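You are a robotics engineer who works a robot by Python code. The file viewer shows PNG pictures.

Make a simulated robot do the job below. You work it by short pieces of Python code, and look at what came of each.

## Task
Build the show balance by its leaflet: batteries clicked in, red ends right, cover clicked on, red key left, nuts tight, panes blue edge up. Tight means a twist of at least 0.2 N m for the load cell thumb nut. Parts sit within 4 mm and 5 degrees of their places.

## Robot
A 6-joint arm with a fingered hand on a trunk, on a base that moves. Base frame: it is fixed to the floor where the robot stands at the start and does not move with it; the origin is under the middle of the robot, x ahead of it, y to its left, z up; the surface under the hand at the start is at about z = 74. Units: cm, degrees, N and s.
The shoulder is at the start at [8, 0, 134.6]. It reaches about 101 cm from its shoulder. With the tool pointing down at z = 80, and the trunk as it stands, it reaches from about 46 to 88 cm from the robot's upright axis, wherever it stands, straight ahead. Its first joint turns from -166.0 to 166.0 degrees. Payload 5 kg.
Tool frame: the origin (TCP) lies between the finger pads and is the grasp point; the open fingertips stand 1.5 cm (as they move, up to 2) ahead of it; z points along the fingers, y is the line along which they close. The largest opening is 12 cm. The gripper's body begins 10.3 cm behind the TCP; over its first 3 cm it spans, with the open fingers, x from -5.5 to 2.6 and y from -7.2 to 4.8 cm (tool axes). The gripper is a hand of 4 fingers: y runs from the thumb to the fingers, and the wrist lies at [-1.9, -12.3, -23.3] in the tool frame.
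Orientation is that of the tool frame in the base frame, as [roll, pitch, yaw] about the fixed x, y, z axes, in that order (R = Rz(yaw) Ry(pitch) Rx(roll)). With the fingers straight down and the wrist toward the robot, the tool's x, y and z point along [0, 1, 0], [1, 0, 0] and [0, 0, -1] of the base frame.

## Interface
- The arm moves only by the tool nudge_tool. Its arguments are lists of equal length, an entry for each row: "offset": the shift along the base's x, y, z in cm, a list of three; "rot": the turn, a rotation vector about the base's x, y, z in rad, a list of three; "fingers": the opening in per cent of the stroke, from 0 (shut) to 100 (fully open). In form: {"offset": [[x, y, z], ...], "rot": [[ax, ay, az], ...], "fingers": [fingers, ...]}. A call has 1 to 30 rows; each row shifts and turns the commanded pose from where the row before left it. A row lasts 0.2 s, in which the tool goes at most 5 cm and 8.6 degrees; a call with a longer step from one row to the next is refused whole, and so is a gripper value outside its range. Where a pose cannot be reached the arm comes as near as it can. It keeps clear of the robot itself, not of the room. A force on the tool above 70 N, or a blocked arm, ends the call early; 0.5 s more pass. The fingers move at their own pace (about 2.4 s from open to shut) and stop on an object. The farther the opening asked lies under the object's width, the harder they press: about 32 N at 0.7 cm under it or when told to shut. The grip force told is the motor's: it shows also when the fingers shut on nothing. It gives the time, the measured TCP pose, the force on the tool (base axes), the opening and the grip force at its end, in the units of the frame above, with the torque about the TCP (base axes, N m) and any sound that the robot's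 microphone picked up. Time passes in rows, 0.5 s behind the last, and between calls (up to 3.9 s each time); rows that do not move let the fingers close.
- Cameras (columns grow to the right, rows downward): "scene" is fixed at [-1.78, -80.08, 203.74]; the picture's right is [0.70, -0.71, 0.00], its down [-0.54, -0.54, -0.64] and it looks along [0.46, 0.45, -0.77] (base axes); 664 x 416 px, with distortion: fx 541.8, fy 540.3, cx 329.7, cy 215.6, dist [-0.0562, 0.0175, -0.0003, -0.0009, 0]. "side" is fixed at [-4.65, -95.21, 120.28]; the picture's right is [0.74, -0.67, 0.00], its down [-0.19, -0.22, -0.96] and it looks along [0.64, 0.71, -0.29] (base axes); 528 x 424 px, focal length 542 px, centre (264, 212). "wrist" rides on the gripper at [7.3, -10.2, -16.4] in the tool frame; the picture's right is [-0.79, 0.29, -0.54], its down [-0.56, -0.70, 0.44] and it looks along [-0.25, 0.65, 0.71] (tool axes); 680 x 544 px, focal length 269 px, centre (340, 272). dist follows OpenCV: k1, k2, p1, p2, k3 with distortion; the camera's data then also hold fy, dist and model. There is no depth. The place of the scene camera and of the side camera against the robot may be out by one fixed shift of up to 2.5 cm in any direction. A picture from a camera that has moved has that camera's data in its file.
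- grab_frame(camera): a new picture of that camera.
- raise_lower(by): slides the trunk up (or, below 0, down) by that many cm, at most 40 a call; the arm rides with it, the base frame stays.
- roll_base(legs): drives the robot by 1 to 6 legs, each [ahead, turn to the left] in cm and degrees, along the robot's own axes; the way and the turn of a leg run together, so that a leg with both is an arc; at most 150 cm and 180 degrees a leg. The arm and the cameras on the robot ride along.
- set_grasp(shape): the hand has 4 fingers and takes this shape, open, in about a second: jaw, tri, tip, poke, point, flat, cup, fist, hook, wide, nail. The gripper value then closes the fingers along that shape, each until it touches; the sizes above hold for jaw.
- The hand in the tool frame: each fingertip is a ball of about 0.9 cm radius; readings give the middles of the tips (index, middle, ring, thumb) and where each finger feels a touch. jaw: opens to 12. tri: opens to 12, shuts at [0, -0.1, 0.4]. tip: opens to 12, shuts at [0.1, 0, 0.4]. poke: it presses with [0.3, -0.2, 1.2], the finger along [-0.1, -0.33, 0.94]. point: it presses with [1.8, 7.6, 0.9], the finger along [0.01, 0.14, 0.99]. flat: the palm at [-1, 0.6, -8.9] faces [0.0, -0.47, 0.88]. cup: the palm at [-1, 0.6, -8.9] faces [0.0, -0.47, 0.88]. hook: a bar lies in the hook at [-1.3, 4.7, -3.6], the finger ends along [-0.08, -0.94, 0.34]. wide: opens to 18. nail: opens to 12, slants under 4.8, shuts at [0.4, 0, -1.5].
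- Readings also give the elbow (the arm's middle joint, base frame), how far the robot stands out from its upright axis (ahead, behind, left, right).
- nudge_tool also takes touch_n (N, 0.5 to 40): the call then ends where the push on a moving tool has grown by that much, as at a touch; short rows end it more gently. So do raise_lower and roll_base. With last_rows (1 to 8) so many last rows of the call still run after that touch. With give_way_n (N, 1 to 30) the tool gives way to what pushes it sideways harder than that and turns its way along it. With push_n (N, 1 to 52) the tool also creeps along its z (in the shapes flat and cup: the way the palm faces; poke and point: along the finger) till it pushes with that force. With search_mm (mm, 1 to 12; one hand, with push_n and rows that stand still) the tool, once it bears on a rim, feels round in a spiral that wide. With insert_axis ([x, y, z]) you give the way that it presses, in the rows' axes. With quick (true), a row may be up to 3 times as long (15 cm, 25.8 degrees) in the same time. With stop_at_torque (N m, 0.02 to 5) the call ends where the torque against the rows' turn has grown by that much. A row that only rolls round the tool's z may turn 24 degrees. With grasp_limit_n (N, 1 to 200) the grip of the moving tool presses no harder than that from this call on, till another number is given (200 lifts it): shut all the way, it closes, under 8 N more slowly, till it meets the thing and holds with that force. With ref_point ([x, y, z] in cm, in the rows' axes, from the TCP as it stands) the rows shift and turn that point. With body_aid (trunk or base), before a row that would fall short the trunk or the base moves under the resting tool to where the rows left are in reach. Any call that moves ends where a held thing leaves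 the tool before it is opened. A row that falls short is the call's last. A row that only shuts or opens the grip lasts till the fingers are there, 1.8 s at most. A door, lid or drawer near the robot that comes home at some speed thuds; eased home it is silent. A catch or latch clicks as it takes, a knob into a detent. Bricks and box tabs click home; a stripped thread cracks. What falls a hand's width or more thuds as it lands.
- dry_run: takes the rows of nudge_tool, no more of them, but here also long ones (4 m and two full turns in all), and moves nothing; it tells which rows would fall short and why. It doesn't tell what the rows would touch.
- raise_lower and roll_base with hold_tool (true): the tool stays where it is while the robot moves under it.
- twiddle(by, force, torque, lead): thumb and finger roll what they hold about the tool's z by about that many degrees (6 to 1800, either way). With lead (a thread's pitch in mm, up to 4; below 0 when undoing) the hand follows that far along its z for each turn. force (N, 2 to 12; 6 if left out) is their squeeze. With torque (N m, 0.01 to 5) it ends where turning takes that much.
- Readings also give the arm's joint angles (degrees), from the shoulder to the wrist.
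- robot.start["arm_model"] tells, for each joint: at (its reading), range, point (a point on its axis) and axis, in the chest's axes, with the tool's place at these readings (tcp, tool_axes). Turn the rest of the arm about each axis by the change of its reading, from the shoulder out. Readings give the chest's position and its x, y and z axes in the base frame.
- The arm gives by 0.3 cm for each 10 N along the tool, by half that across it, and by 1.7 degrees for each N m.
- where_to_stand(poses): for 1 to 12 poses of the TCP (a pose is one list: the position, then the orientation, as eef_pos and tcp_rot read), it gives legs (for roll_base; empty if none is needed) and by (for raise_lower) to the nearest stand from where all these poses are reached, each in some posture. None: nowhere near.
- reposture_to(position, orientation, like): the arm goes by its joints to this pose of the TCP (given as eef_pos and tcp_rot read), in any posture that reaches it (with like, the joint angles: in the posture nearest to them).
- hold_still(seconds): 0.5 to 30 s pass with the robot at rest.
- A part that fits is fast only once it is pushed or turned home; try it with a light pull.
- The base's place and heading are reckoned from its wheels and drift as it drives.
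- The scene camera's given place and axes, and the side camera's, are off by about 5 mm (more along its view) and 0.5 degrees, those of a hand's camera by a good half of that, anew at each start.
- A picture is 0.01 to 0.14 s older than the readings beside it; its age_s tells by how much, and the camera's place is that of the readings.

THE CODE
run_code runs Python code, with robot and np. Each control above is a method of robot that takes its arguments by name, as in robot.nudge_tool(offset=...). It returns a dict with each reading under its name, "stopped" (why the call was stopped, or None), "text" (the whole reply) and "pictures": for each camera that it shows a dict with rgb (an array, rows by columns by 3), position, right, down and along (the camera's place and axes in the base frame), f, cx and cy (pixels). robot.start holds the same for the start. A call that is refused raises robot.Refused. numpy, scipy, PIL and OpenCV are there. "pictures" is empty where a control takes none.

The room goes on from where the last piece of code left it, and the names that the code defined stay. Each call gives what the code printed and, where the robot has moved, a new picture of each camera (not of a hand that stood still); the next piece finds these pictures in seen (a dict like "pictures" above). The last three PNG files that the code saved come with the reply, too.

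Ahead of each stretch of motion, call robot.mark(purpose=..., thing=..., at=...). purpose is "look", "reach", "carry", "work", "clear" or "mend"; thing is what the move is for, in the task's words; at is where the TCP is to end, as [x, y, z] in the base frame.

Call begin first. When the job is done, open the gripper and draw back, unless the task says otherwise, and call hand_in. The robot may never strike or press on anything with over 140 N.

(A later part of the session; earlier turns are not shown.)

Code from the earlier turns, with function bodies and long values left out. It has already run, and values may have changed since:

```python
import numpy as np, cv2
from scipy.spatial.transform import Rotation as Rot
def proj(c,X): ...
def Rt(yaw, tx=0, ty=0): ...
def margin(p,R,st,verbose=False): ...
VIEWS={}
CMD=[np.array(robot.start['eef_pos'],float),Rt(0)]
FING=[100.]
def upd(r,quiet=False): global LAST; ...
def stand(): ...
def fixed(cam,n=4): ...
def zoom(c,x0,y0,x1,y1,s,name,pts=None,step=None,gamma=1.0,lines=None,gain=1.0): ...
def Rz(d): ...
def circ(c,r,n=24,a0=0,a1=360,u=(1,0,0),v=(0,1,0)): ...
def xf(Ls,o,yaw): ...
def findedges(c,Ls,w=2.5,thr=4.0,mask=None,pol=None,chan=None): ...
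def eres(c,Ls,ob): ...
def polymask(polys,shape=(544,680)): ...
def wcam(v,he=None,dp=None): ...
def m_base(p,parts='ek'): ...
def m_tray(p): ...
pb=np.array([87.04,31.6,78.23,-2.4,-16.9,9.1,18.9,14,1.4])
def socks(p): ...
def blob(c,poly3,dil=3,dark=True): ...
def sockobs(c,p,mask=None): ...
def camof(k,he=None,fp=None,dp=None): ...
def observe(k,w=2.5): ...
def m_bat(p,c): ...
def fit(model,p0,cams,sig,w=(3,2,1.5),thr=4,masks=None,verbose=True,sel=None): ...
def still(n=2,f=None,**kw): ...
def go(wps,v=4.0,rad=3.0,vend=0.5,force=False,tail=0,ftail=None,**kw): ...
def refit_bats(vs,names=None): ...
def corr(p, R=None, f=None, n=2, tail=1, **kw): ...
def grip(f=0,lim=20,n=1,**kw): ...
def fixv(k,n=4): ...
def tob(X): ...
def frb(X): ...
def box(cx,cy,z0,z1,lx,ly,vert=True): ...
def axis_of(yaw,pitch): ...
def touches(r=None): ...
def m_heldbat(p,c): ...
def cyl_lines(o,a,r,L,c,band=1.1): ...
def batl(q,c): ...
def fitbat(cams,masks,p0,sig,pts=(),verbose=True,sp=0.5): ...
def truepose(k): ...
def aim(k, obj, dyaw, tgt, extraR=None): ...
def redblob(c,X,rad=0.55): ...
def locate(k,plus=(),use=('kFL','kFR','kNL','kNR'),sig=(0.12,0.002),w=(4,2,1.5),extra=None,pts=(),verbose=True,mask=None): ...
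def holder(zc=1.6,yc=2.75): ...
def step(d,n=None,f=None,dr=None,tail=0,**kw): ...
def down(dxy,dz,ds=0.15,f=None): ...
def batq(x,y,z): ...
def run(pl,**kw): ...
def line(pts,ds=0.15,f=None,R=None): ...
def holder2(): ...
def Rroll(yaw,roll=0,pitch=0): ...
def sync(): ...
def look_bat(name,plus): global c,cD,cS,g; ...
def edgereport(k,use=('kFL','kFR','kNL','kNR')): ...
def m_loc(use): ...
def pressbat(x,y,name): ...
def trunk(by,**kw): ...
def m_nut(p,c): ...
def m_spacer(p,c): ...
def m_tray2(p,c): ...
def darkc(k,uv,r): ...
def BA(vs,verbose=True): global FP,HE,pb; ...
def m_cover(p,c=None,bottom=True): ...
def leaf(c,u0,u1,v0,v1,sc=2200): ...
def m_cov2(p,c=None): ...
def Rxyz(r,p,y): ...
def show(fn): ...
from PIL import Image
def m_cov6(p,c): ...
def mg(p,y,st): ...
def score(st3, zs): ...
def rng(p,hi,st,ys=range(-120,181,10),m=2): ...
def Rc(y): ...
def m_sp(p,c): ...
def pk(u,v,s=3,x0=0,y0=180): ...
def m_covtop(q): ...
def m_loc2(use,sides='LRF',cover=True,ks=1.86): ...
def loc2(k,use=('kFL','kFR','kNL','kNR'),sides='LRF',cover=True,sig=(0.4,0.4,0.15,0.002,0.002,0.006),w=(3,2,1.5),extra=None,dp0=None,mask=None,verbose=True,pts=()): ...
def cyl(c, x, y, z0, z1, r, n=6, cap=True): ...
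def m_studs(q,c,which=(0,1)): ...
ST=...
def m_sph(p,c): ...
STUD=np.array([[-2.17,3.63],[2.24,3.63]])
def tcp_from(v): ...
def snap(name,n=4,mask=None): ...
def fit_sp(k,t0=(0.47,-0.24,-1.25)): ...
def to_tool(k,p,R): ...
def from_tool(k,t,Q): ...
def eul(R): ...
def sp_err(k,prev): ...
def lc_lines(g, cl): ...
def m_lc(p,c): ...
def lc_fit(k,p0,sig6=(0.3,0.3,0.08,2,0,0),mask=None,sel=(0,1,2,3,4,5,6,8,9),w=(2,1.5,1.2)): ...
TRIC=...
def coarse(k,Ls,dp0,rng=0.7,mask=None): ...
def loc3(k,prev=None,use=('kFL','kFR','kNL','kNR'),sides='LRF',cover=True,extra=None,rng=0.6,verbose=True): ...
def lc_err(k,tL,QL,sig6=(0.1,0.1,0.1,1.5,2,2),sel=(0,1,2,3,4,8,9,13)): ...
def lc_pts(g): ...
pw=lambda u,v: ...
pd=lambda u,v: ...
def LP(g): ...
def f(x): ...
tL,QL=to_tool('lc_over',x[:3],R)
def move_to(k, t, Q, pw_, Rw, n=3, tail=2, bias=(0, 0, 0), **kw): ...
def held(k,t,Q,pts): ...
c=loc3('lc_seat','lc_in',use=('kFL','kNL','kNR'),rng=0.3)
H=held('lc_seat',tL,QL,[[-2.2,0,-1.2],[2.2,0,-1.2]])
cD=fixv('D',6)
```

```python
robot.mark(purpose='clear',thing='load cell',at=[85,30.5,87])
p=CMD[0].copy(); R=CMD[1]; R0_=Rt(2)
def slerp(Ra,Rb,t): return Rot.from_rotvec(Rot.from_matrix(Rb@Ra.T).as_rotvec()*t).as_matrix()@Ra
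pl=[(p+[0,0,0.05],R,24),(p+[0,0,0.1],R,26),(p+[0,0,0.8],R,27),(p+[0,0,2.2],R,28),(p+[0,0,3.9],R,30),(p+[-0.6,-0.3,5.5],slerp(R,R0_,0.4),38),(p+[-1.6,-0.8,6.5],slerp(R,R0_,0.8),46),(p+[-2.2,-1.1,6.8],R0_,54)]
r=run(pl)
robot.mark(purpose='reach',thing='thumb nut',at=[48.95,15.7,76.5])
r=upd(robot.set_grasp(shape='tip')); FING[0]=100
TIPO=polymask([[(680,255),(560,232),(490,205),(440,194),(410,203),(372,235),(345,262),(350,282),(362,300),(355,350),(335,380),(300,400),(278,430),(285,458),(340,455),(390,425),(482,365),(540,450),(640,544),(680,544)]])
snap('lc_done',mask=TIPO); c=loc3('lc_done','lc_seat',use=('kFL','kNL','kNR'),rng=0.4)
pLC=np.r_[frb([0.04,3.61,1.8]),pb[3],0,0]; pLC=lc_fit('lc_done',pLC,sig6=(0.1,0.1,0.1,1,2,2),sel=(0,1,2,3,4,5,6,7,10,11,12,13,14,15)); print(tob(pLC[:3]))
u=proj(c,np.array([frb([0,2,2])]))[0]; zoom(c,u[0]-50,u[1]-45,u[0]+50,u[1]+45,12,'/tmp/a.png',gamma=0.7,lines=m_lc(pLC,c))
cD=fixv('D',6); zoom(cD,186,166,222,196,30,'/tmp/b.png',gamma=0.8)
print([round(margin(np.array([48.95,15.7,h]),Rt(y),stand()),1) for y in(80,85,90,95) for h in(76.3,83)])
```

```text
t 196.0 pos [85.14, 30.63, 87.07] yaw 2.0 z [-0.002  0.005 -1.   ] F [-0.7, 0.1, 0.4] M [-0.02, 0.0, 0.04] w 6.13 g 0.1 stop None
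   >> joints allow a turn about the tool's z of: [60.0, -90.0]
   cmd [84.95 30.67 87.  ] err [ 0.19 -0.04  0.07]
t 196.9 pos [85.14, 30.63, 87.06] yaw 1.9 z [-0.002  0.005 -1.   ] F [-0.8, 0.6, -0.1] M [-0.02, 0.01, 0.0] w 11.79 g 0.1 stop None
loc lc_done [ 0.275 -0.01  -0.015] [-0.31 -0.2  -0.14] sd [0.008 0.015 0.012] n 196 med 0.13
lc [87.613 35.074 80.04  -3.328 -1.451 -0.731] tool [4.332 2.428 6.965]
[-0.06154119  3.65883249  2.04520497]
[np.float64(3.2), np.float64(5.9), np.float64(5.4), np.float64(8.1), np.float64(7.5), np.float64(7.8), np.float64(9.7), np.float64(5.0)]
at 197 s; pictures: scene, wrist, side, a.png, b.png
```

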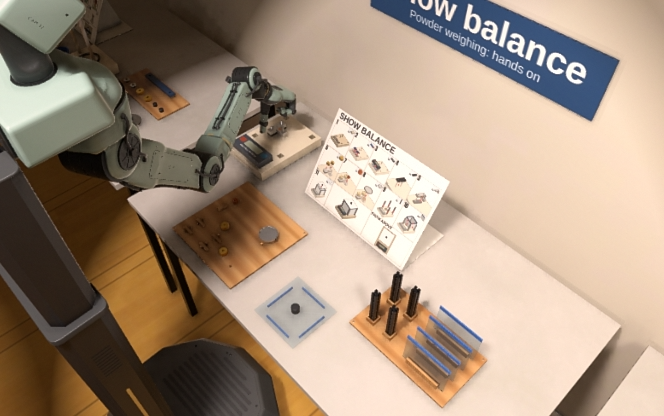

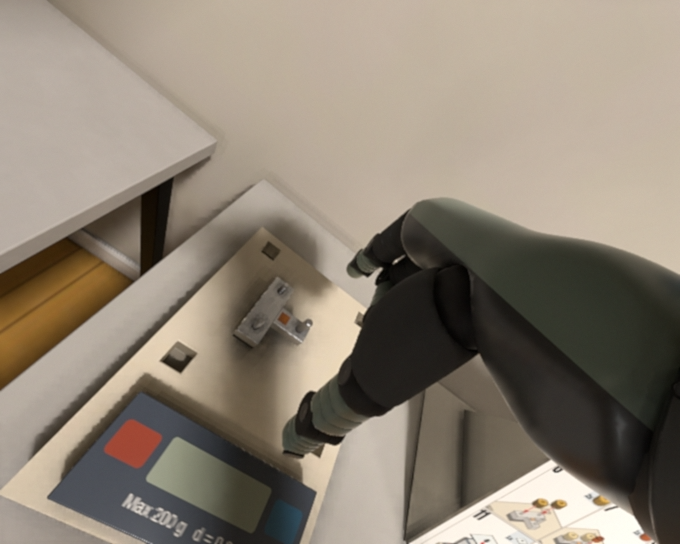

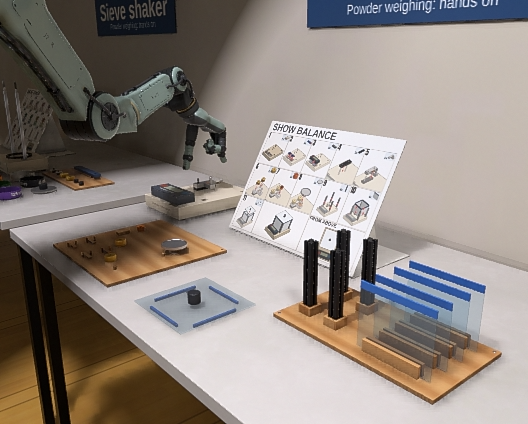

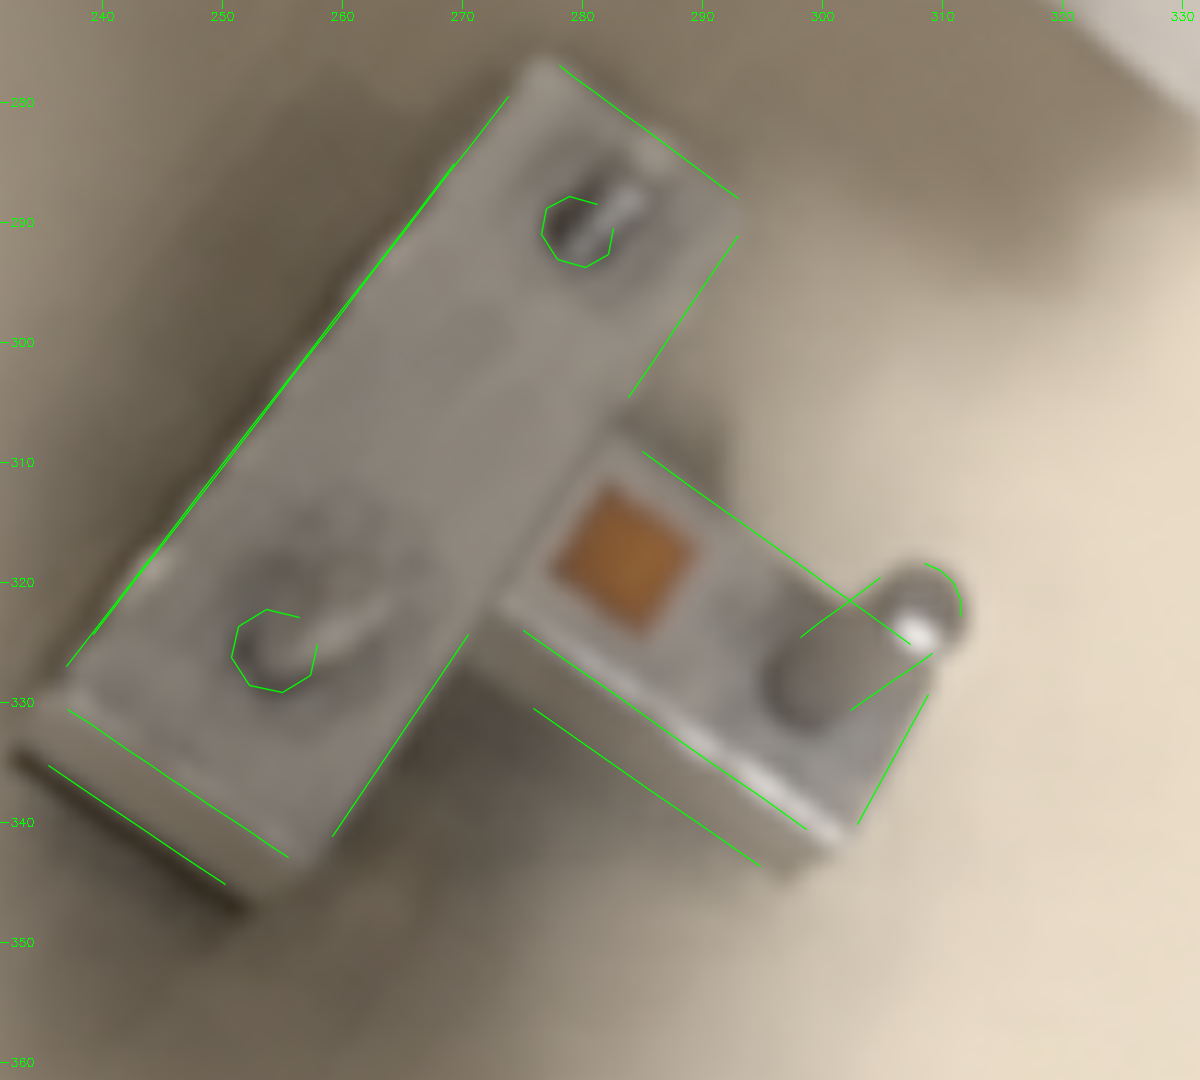

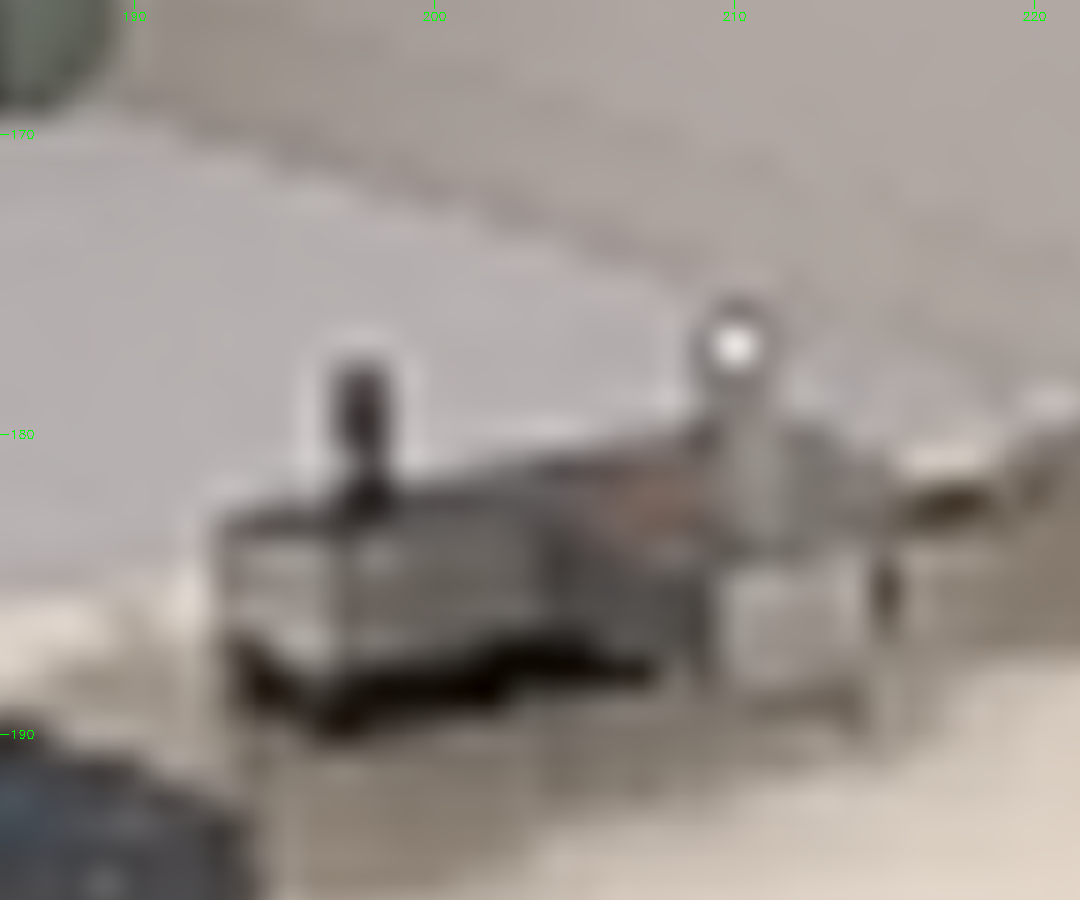

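```python
Rn=Rt(88); nt=np.array([48.95,15.7,0])-Rn@[0.1,0,0]
r=go([(np.array([62,21,86]),Rt(62),50),(np.array([nt[0]+0.8,nt[1]+0.3,82]),Rt(87),31),(np.array([nt[0],nt[1],78.9]),Rn,30)],v=4.5,rad=4,tail=2)
print(r['fingertips'],r['grip_width'])
snap('n1_hover'); c=camof('n1_hover')
u=proj(c,np.array([[48.95,15.7,76.2]]))[0]; zoom(c,u[0]-70,u[1]-70,u[0]+80,u[1]+70,8,'/tmp/a.png',gamma=0.6,lines=m_nut([48.95,15.7,76.2,1.22,0.3],c))
```

```text
rows 18 min margin 7.6 at 15; every row is in reach
t 200.7 pos [49.1, 15.57, 78.83] yaw 87.8 z [-0.004 -0.002 -1.   ] F [0.3, 0.0, 0.3] M [-0.02, -0.01, 0.03] w 3.65 g 0.1 stop None
   >> mean force: [0.2, -0.18, -0.37]
   >> joints allow a turn about the tool's z of: [20.0, -30.0]
   cmd [49.05 15.7  78.9 ] err [ 0.05 -0.13 -0.07]
[[0.01, 2.69, 0.4], [-1.2, -0.38, -5.49], [-3.35, -0.83, -6.62], [0.01, -2.75, 0.26]] 3.65
at 201 s; pictures: scene, wrist, side, a.png
```

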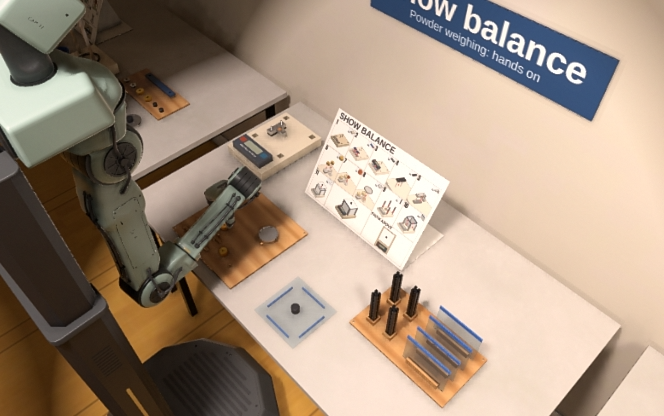

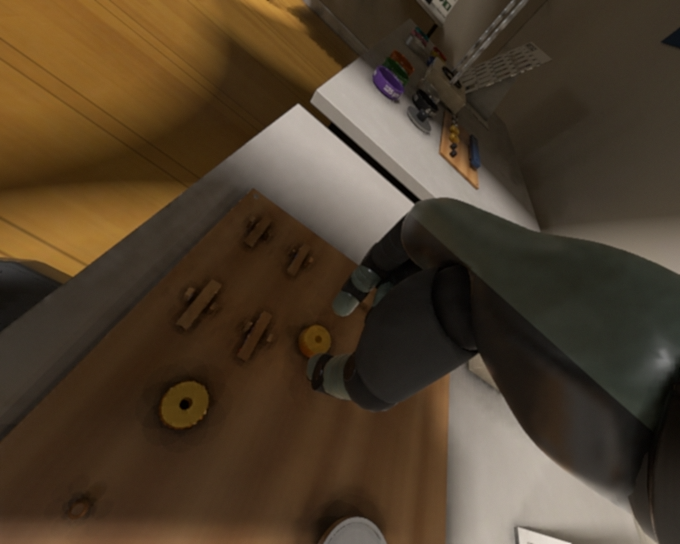

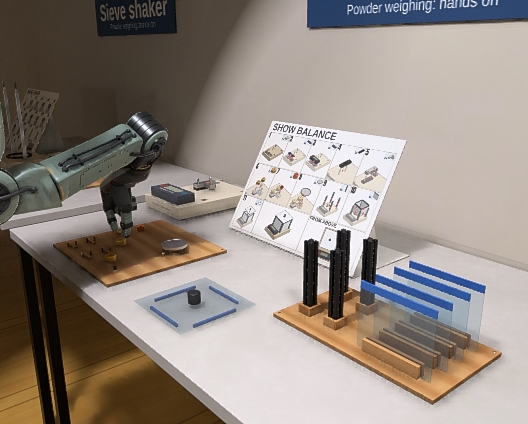

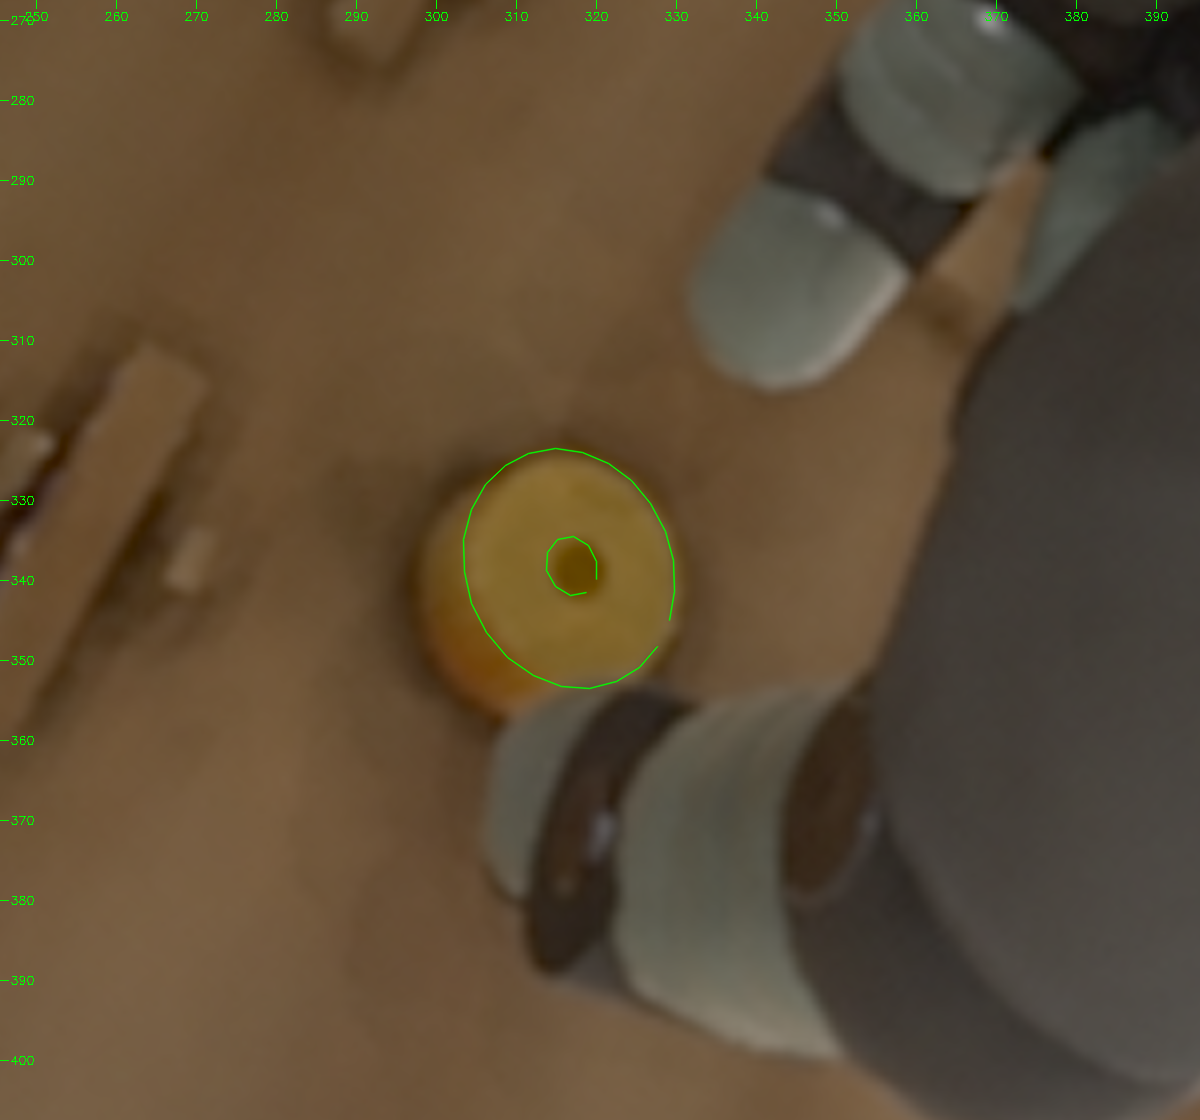

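```python
def m_cyl(p,c):
    x,y,z,rx,ry,r,H,rh=p; R=Rxyz(rx,ry,0); cl=(c['position']-[x,y,z])@R; a=np.degrees(np.arctan2(-cl[1],-cl[0]))
    e=np.array([np.cos(np.radians(a+90)),np.sin(np.radians(a+90)),0])
    Ls=[circ([0,0,0],r,15,a-85,a+85),circ([0,0,0],r,13,a+110,a+250),circ([0,0,-H],r,15,a+100,a+260),circ([0,0,0],rh,11)[:-1]]+[np.linspace(s*r*e-[0,0,0.2*H],s*r*e-[0,0,0.8*H],3) for s in(1,-1)]
    return [l@R.T+[x,y,z] for l in Ls]
TIPM=polymask([[(680,255),(560,232),(490,205),(440,194),(410,203),(360,255),(340,285),(329,303),(338,319),(356,316),(364,325),(353,350),(330,351),(318,350),(306,357),(303,372),(310,390),(345,402),(375,414),(400,405),(482,365),(540,450),(640,544),(680,544)]])
VIEWS['n1_hover']['mask']=TIPM
pn=fit(m_cyl,[49.02,15.68,76.15,0,0,1.22,1.3,0.3],[c],[0.3,0.3,0.07,0,0,0.05,0.15,0.05],masks=[TIPM],w=(2,1.5,1.2))
pn2=fit(m_cyl,[42.65,8.2,76.15,0,0,1.22,1.3,0.3],[c],[0.3,0.3,0.03,0,0,0.05,0.05,0.05],w=(4,2,1.5,1.2),sel=[[0,1,3]])
pT,RT_=truepose('n1_hover'); print(pT,to_tool('n1_hover',pn[:3],np.eye(3))[0])
zoom(c,285,310,345,370,14,'/tmp/a.png',gamma=0.6,lines=m_cyl(pn,c))
d=pn[:3]-RT_@[0.05,-0.03,0]-pT; d[2]=0; print(d)
p=CMD[0].copy()
r=run([(p+d*min(k/2,1)+[0,0,-h],CMD[1],30) for k,h in enumerate([0.5,1.1,1.6,2.0,2.15,2.3,2.45,2.6,2.75],1)],touch_n=2)
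snap('n1_down',mask=TIPM); c=camof('n1_down'); pn=fit(m_cyl,pn,[c],[0.3,0.3,0.07,0,0,0.02,0.05,0.05],masks=[TIPM],w=(2,1.5,1.2)); print(to_tool('n1_down',pn[:3],np.eye(3))[0],r['fingertips'])
zoom(c,295,290,375,370,12,'/tmp/b.png',gamma=0.6,lines=m_cyl(pn,c))
```

```text
fit [49.053 15.711 76.148  0.     0.     1.196  1.172  0.302] sd [0.029 0.036 0.069 0.    0.    0.01  0.04  0.013] n [47] med [0.13]
fit [42.67   8.247 76.15   0.     0.     1.189  1.3    0.314] sd [0.006 0.006 0.03  0.    0.    0.005 0.05  0.007] n [38] med [0.16]
[49.14152079 15.55133849 78.88467735] [0.08463158 0.16325946 2.73690699]
[-0.03745507  0.18763713  0.        ]
t 203.4 pos [49.0, 15.94, 76.37] yaw 87.8 z [-0.004 -0.002 -1.   ] F [0.8, 0.8, 0.9] M [0.05, 0.0, -0.01] w 3.74 g 0.1 stop stopped in row 9: the force on the tool changed by as much as was asked; the commanded pose now lies on the row's line, as far along as the tool got
   >> touch: [[0.4, 2.91, 1.49], -, -, -]
   >> joints allow a turn about the tool's z of: [20.0, -30.0]
   >> stopped in row 9: the force on the tool changed by as much as was asked; the commanded pose now lies on the row's line, as far along as the tool got
fit [49.129 15.732 76.157  0.     0.     1.198  1.215  0.301] sd [0.032 0.039 0.068 0.    0.    0.009 0.035 0.011] n [50] med [0.19]
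[ 0.06181575 -0.18295139  0.27034565] [[0.02, 2.7, 0.52], [-1.2, -0.38, -5.49], [-3.35, -0.83, -6.62], [0.01, -2.75, 0.26]]
at 203 s; pictures: scene, wrist, side, a.png, b.png
```

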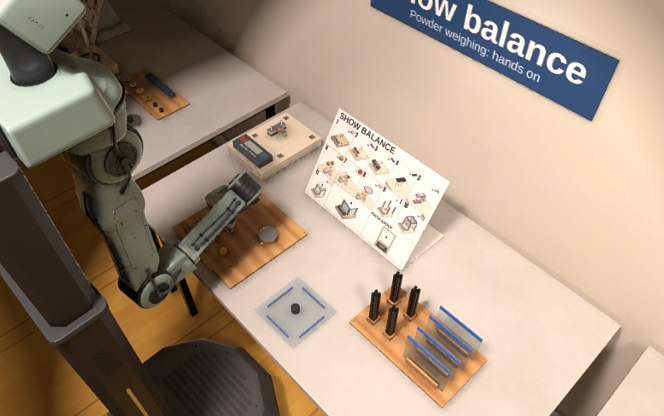

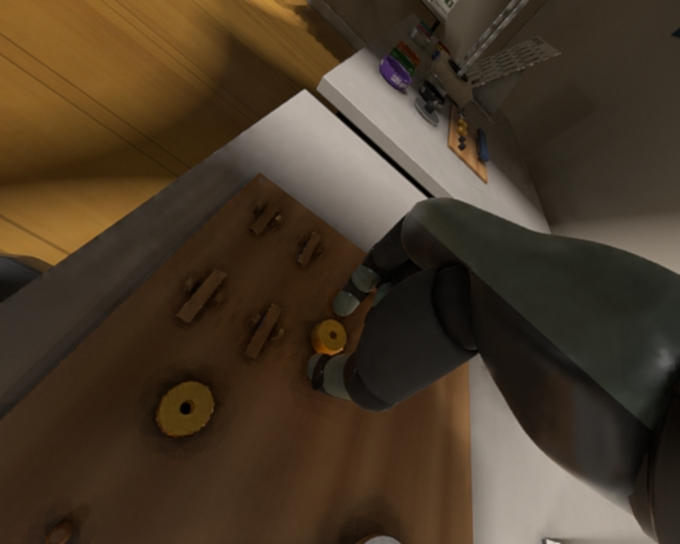

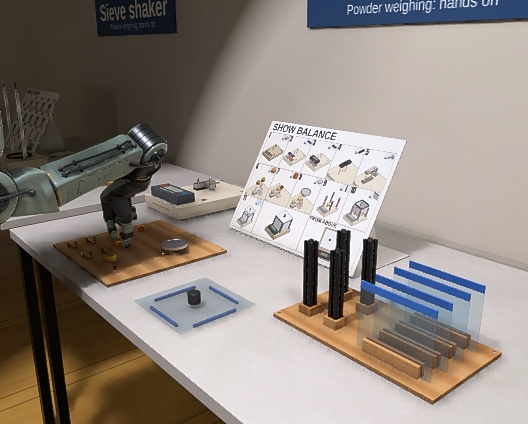

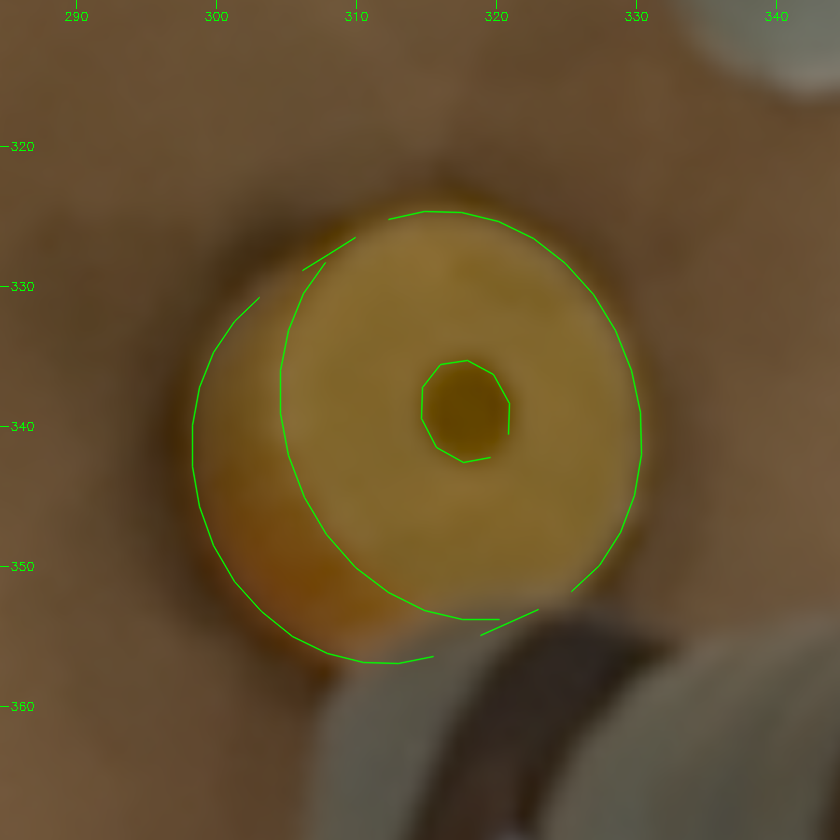

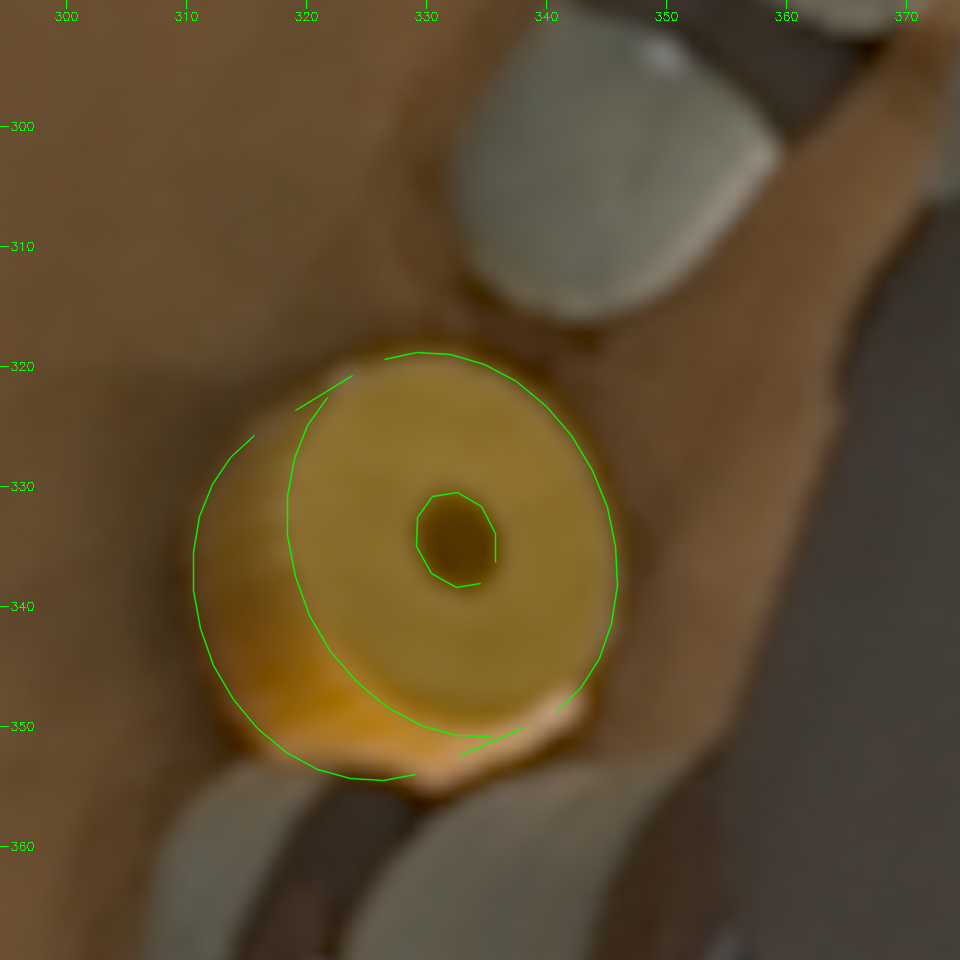

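```python
r=grip(0,10,2)
robot.mark(purpose='carry',thing='thumb nut',at=[85.2,35.1,83])
p=CMD[0].copy()
r=run([(p+[0,0,h],CMD[1],0) for h in(0.3,0.9,1.8,2.8,3.5)]); print(r['fingertips'])
TIPC=polymask([[(680,255),(560,232),(490,205),(440,194),(410,203),(360,255),(335,288),(326,308),(331,319),(346,322),(364,325),(353,345),(335,343),(320,342),(309,350),(305,365),(312,385),(345,395),(375,408),(400,400),(482,365),(540,450),(640,544),(680,544)]])
snap('n1_lift',mask=TIPC); c=camof('n1_lift')
p_,_=from_tool('n1_lift',np.array([0.05,-0.1,0.28]),np.eye(3))
pn=fit(m_cyl,np.r_[p_,0,0,1.2,1.2,0.3],[c],[0.2,0.1,0.1,4,4,0.01,0.02,0.02],masks=[TIPC],w=(2,1.5,1.2)); print(to_tool('n1_lift',pn[:3],np.eye(3))[0])
a=zoom(c,300,300,360,360,11,None,gamma=0.6,lines=m_cyl(pn,c)); b=zoom(c,300,300,360,360,11,None,gamma=0.6); Image.fromarray(np.hstack([a,b])).save('/tmp/a.png')
cD=fixv('D',6); u=proj(cD,np.array([pn[:3]+[0.25,0,0]]))[0]; zoom(cD,u[0]-18,u[1]-15,u[0]+18,u[1]+15,24,'/tmp/b.png',gamma=0.7)
```

```text
t 205.1 pos [49.01, 15.96, 76.41] yaw 87.8 z [-0.003  0.    -1.   ] F [0.3, 0.4, 1.6] M [0.06, -0.04, 0.02] w 1.82 g 10.0 stop None
   >> mean force: [0.17, 0.53, 2.13]
   >> touch: [[0.05, 1.32, 0.8], -, -, [0.14, -1.25, 0.29]]
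   >> joints allow a turn about the tool's z of: [20.0, -30.0]
[[0.13, 1.82, 0.44], [-1.11, -0.53, -6.36], [-3.29, -0.67, -7.38], [0.08, -1.9, 0.32]]
t 206.5 pos [49.17, 16.01, 79.68] yaw 87.8 z [-0.004 -0.002 -1.   ] F [-0.3, -0.5, -0.6] M [0.0, 0.0, 0.02] w 1.81 g 10.2 stop None
   >> touch: [[0.04, 1.03, 0.56], -, -, [0.05, -1.31, 0.3]]
   >> joints allow a turn about the tool's z of: [20.0, -30.0]
   cmd [49.01 15.88 79.87] err [ 0.16  0.13 -0.19]
[[0.11, 1.71, 0.43], [-1.12, -0.27, -7.01], [-3.33, -0.51, -7.81], [0.08, -1.9, 0.32]]
fit [49.122 15.886 79.528  0.088  5.426  1.195  1.2    0.309] sd [0.039 0.049 0.083 1.857 1.425 0.01  0.019 0.015] n [21] med [0.21]
[ 0.06334446 -0.04066096  0.27948602]
at 207 s; pictures: scene, wrist, side, a.png, b.png
```

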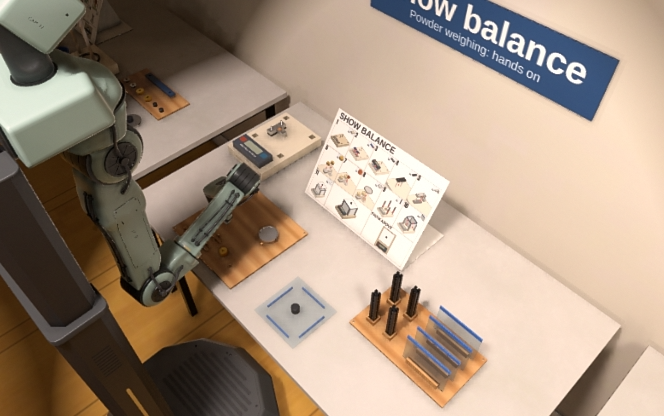

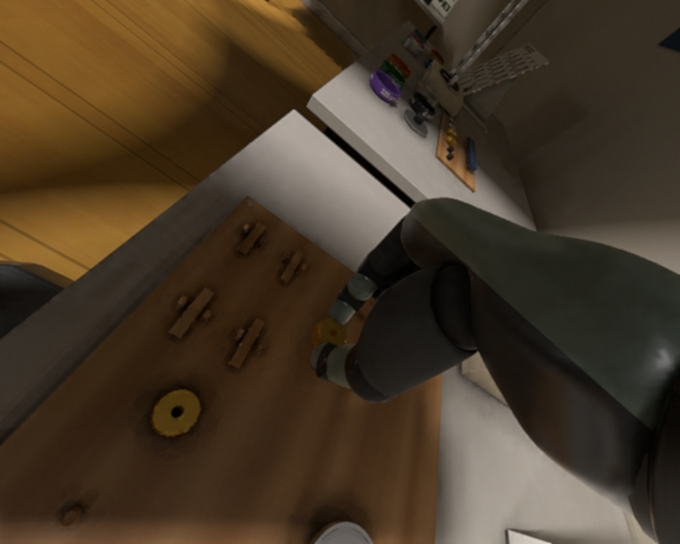

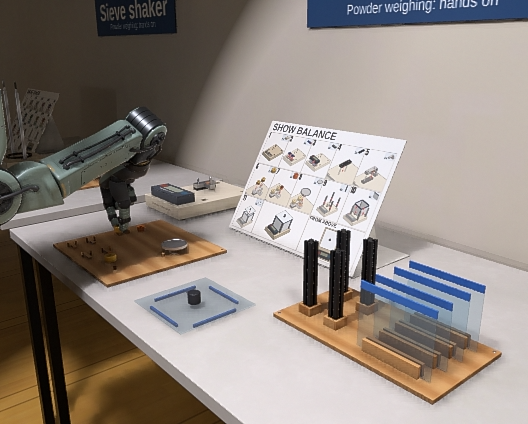

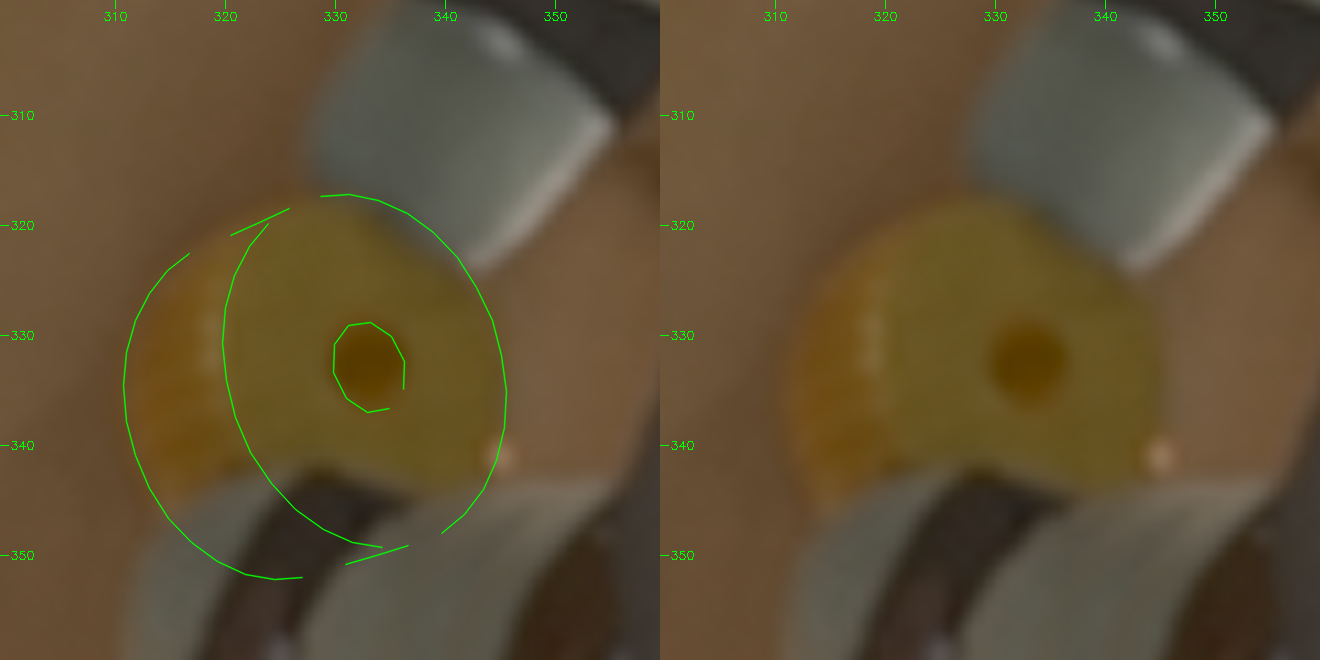

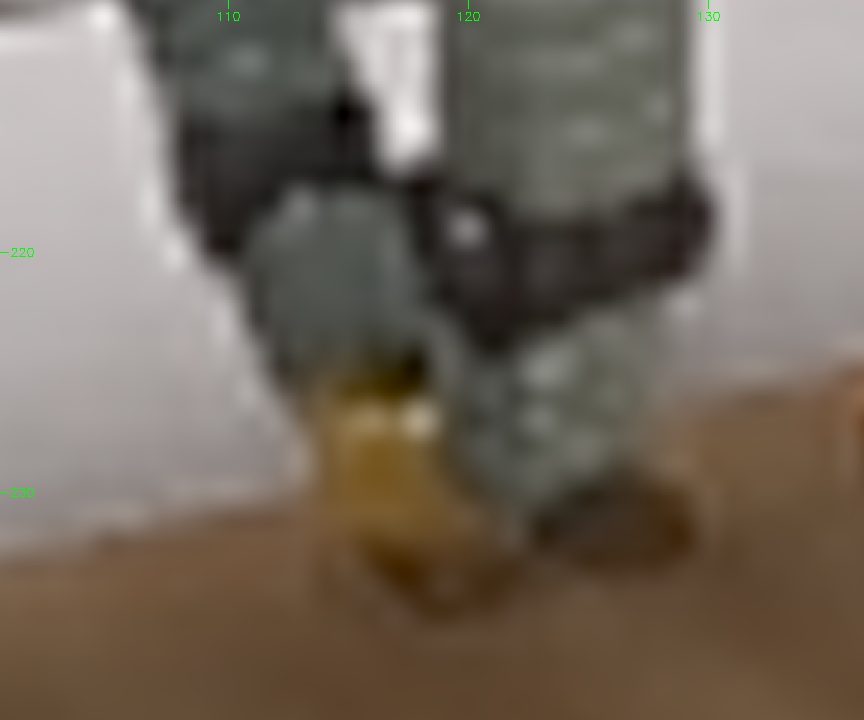

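```python
sN=frb([-2.17,3.61,0]); print(sN,[[round(margin(np.array([sN[0]-0.28,sN[1],h]),Rt(y),stand()),1) for h in(81.3,84)] for y in(55,50,45,40,20,0,-20,-30)])
Rn=Rt(42); tp=np.array([sN[0]-0.28,sN[1]+0.05,84.0])-Rn@[0.06,-0.08,0]
r=go([(np.array([52,17.5,84.5]),Rt(82),0),(np.array([74,30,86.5]),Rt(52),0),(tp+[0,0,1.5],Rn,0),(tp,Rn,0)],v=4,rad=3,tail=2)
snap('n1_over',mask=TIPC); c=loc3('n1_over','lc_done',use=('kFL','kNL','kNR'),rng=0.4)
p_,_=from_tool('n1_over',np.array([0.06,-0.06,0.28]),np.eye(3))
pn=fit(m_cyl,np.r_[p_,0,0,1.2,1.2,0.3],[c],[0.2,0.1,0.1,4,4,0.01,0.02,0.02],masks=[TIPC],w=(2,1.5,1.2)); print(to_tool('n1_over',pn[:3],np.eye(3))[0],tob(pn[:3]+Rxyz(pn[3],pn[4],0)@[0,0,-1.2]))
a=zoom(c,300,300,360,360,11,None,gamma=0.6,lines=m_cyl(pn,c)+m_studs(ST,c)); b=zoom(c,300,300,360,360,11,None,gamma=0.6); Image.fromarray(np.hstack([a,b])).save('/tmp/a.png')
cD=fixv('D',8); u=proj(cD,np.array([pn[:3]]))[0]; a=zoom(cD,u[0]-15,u[1]-12,u[0]+15,u[1]+18,22,None,gamma=0.7,lines=m_cyl(pn,cD)); b=zoom(cD,u[0]-15,u[1]-12,u[0]+15,u[1]+18,22,None,gamma=0.7); Image.fromarray(np.hstack([a,b])).save('/tmp/b.png')
```

```text
[85.50483704 35.13167729 77.99491031] [[np.float64(6.1), np.float64(9.7)], [np.float64(8.0), np.float64(11.5)], [np.float64(9.6), np.float64(13.2)], [np.float64(10.9), np.float64(14.5)], [np.float64(13.5), np.float64(17.1)], [np.float64(11.3), np.float64(14.9)], [np.float64(4.7), np.float64(8.2)], [np.float64(0.1), np.float64(3.5)]]
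rows 17 min margin 9.0 at 0; every row is in reach
t 210.0 pos [85.49, 35.3, 84.16] yaw 42.1 z [-0.    -0.002 -1.   ] F [0.6, 0.5, -0.3] M [0.01, -0.03, 0.01] w 1.81 g 9.9 stop None
   >> mean force: [-0.06, 0.13, -0.52]
   >> touch: [[0.12, 1.11, 0.43], -, -, [0.1, -1.31, 0.26]]
   >> joints allow a turn about the tool's z of: [80.0, -30.0]
   cmd [85.32 35.19 84.  ] err [0.17 0.11 0.16]
loc n1_over [ 0.174 -0.01   0.052] [ 0.03 -0.19 -0.2 ] sd [0.007 0.014 0.018] n 142 med 0.12
fit [85.632 35.352 83.832  0.795  4.738  1.199  1.205  0.303] sd [0.06  0.014 0.084 1.333 0.92  0.009 0.018 0.011] n [36] med [0.17]
[ 0.09544093 -0.01602841  0.27046826] [-2.15429921  3.84851307  4.64080606]
at 210 s; pictures: scene, wrist, side, a.png, b.png
```

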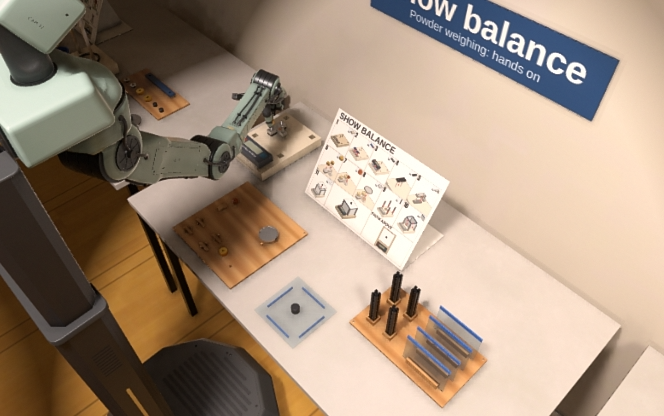

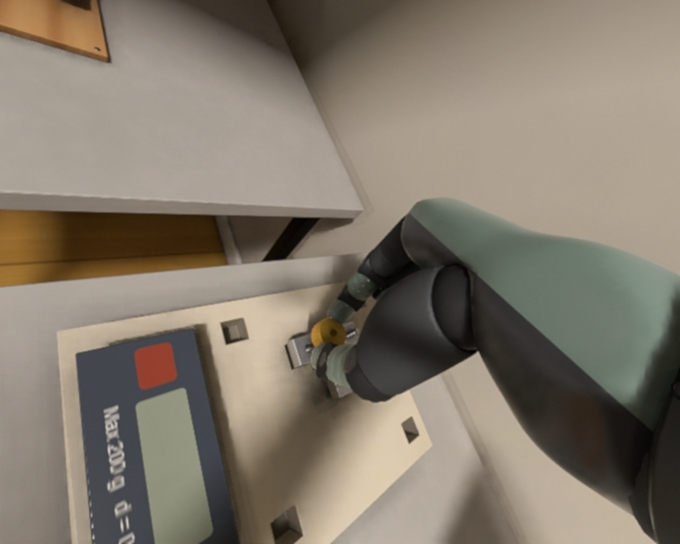

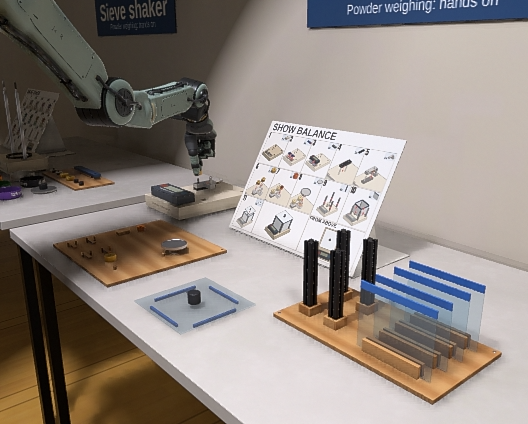

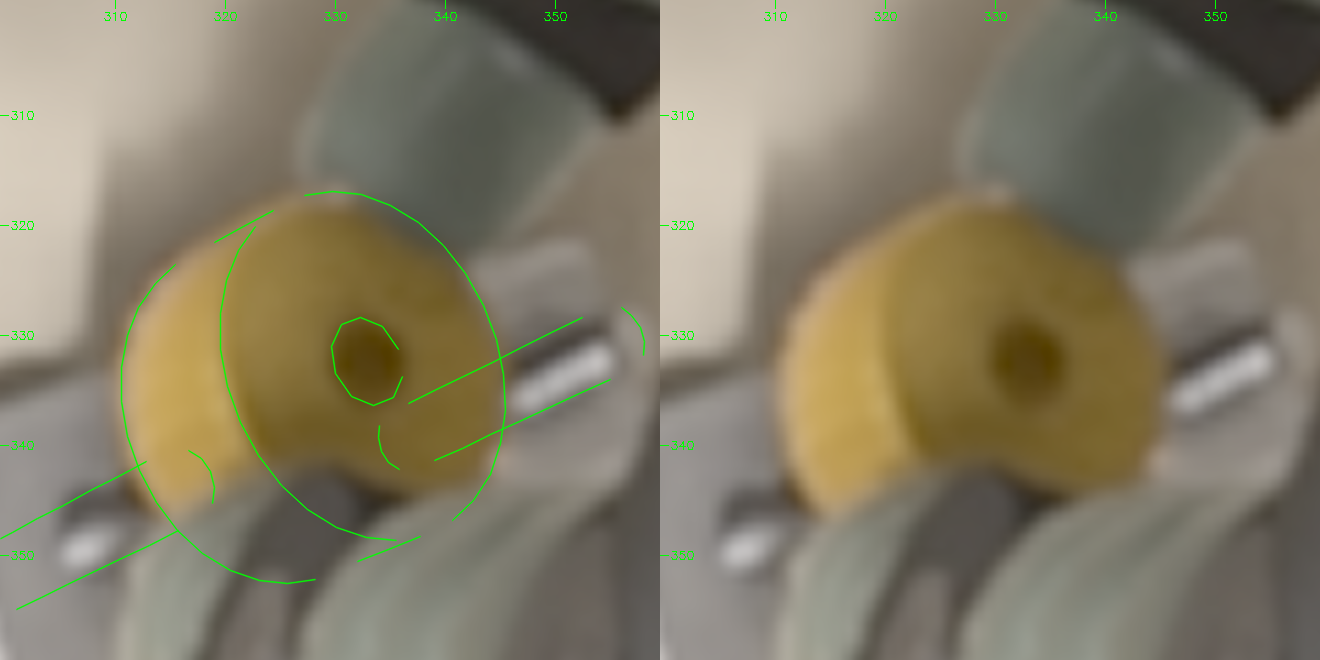

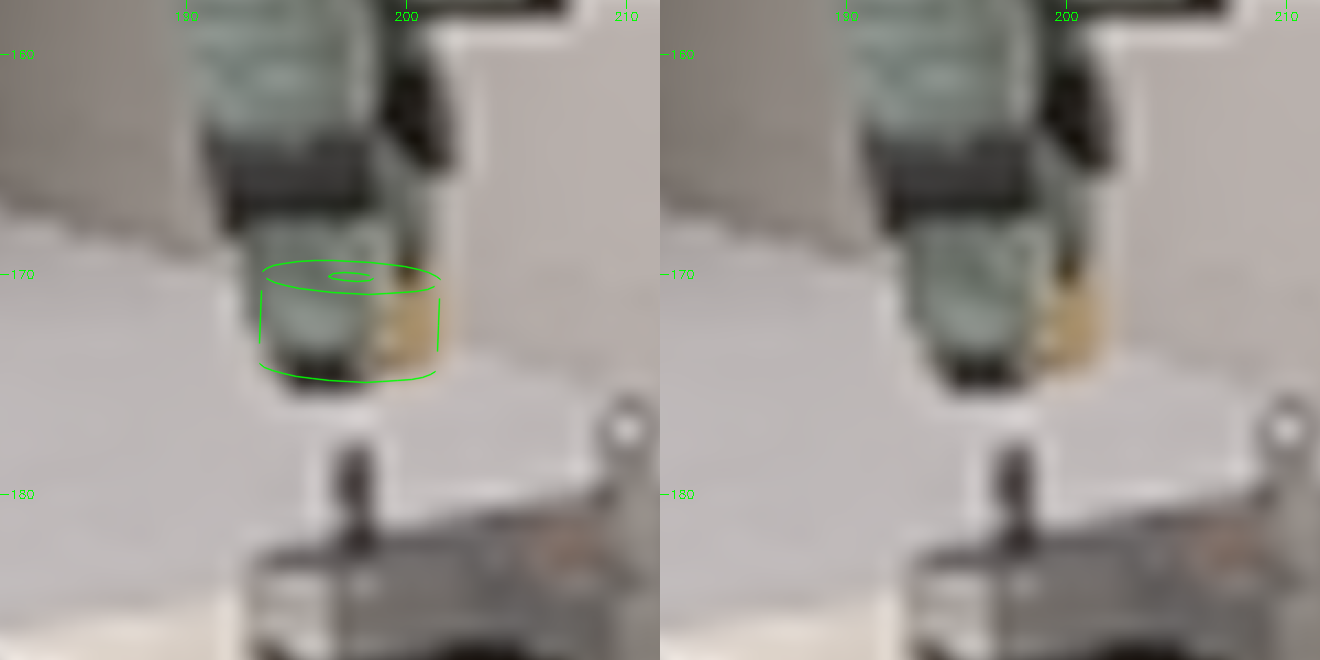

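```python
tN,QN=to_tool('n1_over',pn[:3],Rxyz(pn[3]*0.7,pn[4]*0.8,0))
tNb=to_tool('n1_over',pn[:3]+Rxyz(pn[3],pn[4],0)@[0,0,-1.2],np.eye(3))[0]+[0.02,-0.03,-0.04]; print(tNb)
def nut_err(k,tb,tgt):
    p_,_=from_tool(k,tb,np.eye(3)); b=tob(p_); e=np.array(tgt)-b[:2]; print('hole',b.round(3),'err',e.round(3)); return b,Rz(pb[3])@np.r_[e,0]
b,e=nut_err('n1_over',tNb,[-2.17,3.61])
r=run(step(e*0.8+[0,0,3.8-b[2]],n=3,tail=2))
snap('n1_near',mask=TIPC); c=loc3('n1_near','n1_over',use=('kFL','kNL','kNR','kFR'),rng=0.3); b,e=nut_err('n1_near',tNb,[-2.17,3.61])
cD=fixv('D',8); u=proj(cD,np.array([frb(b)]))[0]; zoom(cD,u[0]-15,u[1]-12,u[0]+15,u[1]+12,28,'/tmp/b.png',gamma=0.7)
```

```text
[ 0.19629023 -0.10989141  1.42603712]
hole [-2.19   3.842  4.681] err [ 0.02  -0.232]
t 211.1 pos [85.5, 35.11, 83.27] yaw 42.1 z [-0.    -0.002 -1.   ] F [0.0, -0.2, -1.2] M [0.01, 0.0, 0.01] w 1.81 g 9.8 stop None
   >> mean force: [0.01, 0.4, -0.45]
   >> touch: [[0.06, 1.12, 0.53], -, -, [0.14, -1.31, 0.36]]
   >> joints allow a turn about the tool's z of: [80.0, -30.0]
   cmd [85.33 35.   83.12] err [0.17 0.11 0.15]
loc n1_near [ 0.238  0.006 -0.086] [ 0.07 -0.15 -0.25] sd [0.005 0.01  0.016] n 164 med 0.16
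hole [-2.19   3.598  3.682] err [0.02  0.012]
at 211 s; pictures: scene, wrist, side, b.png
```

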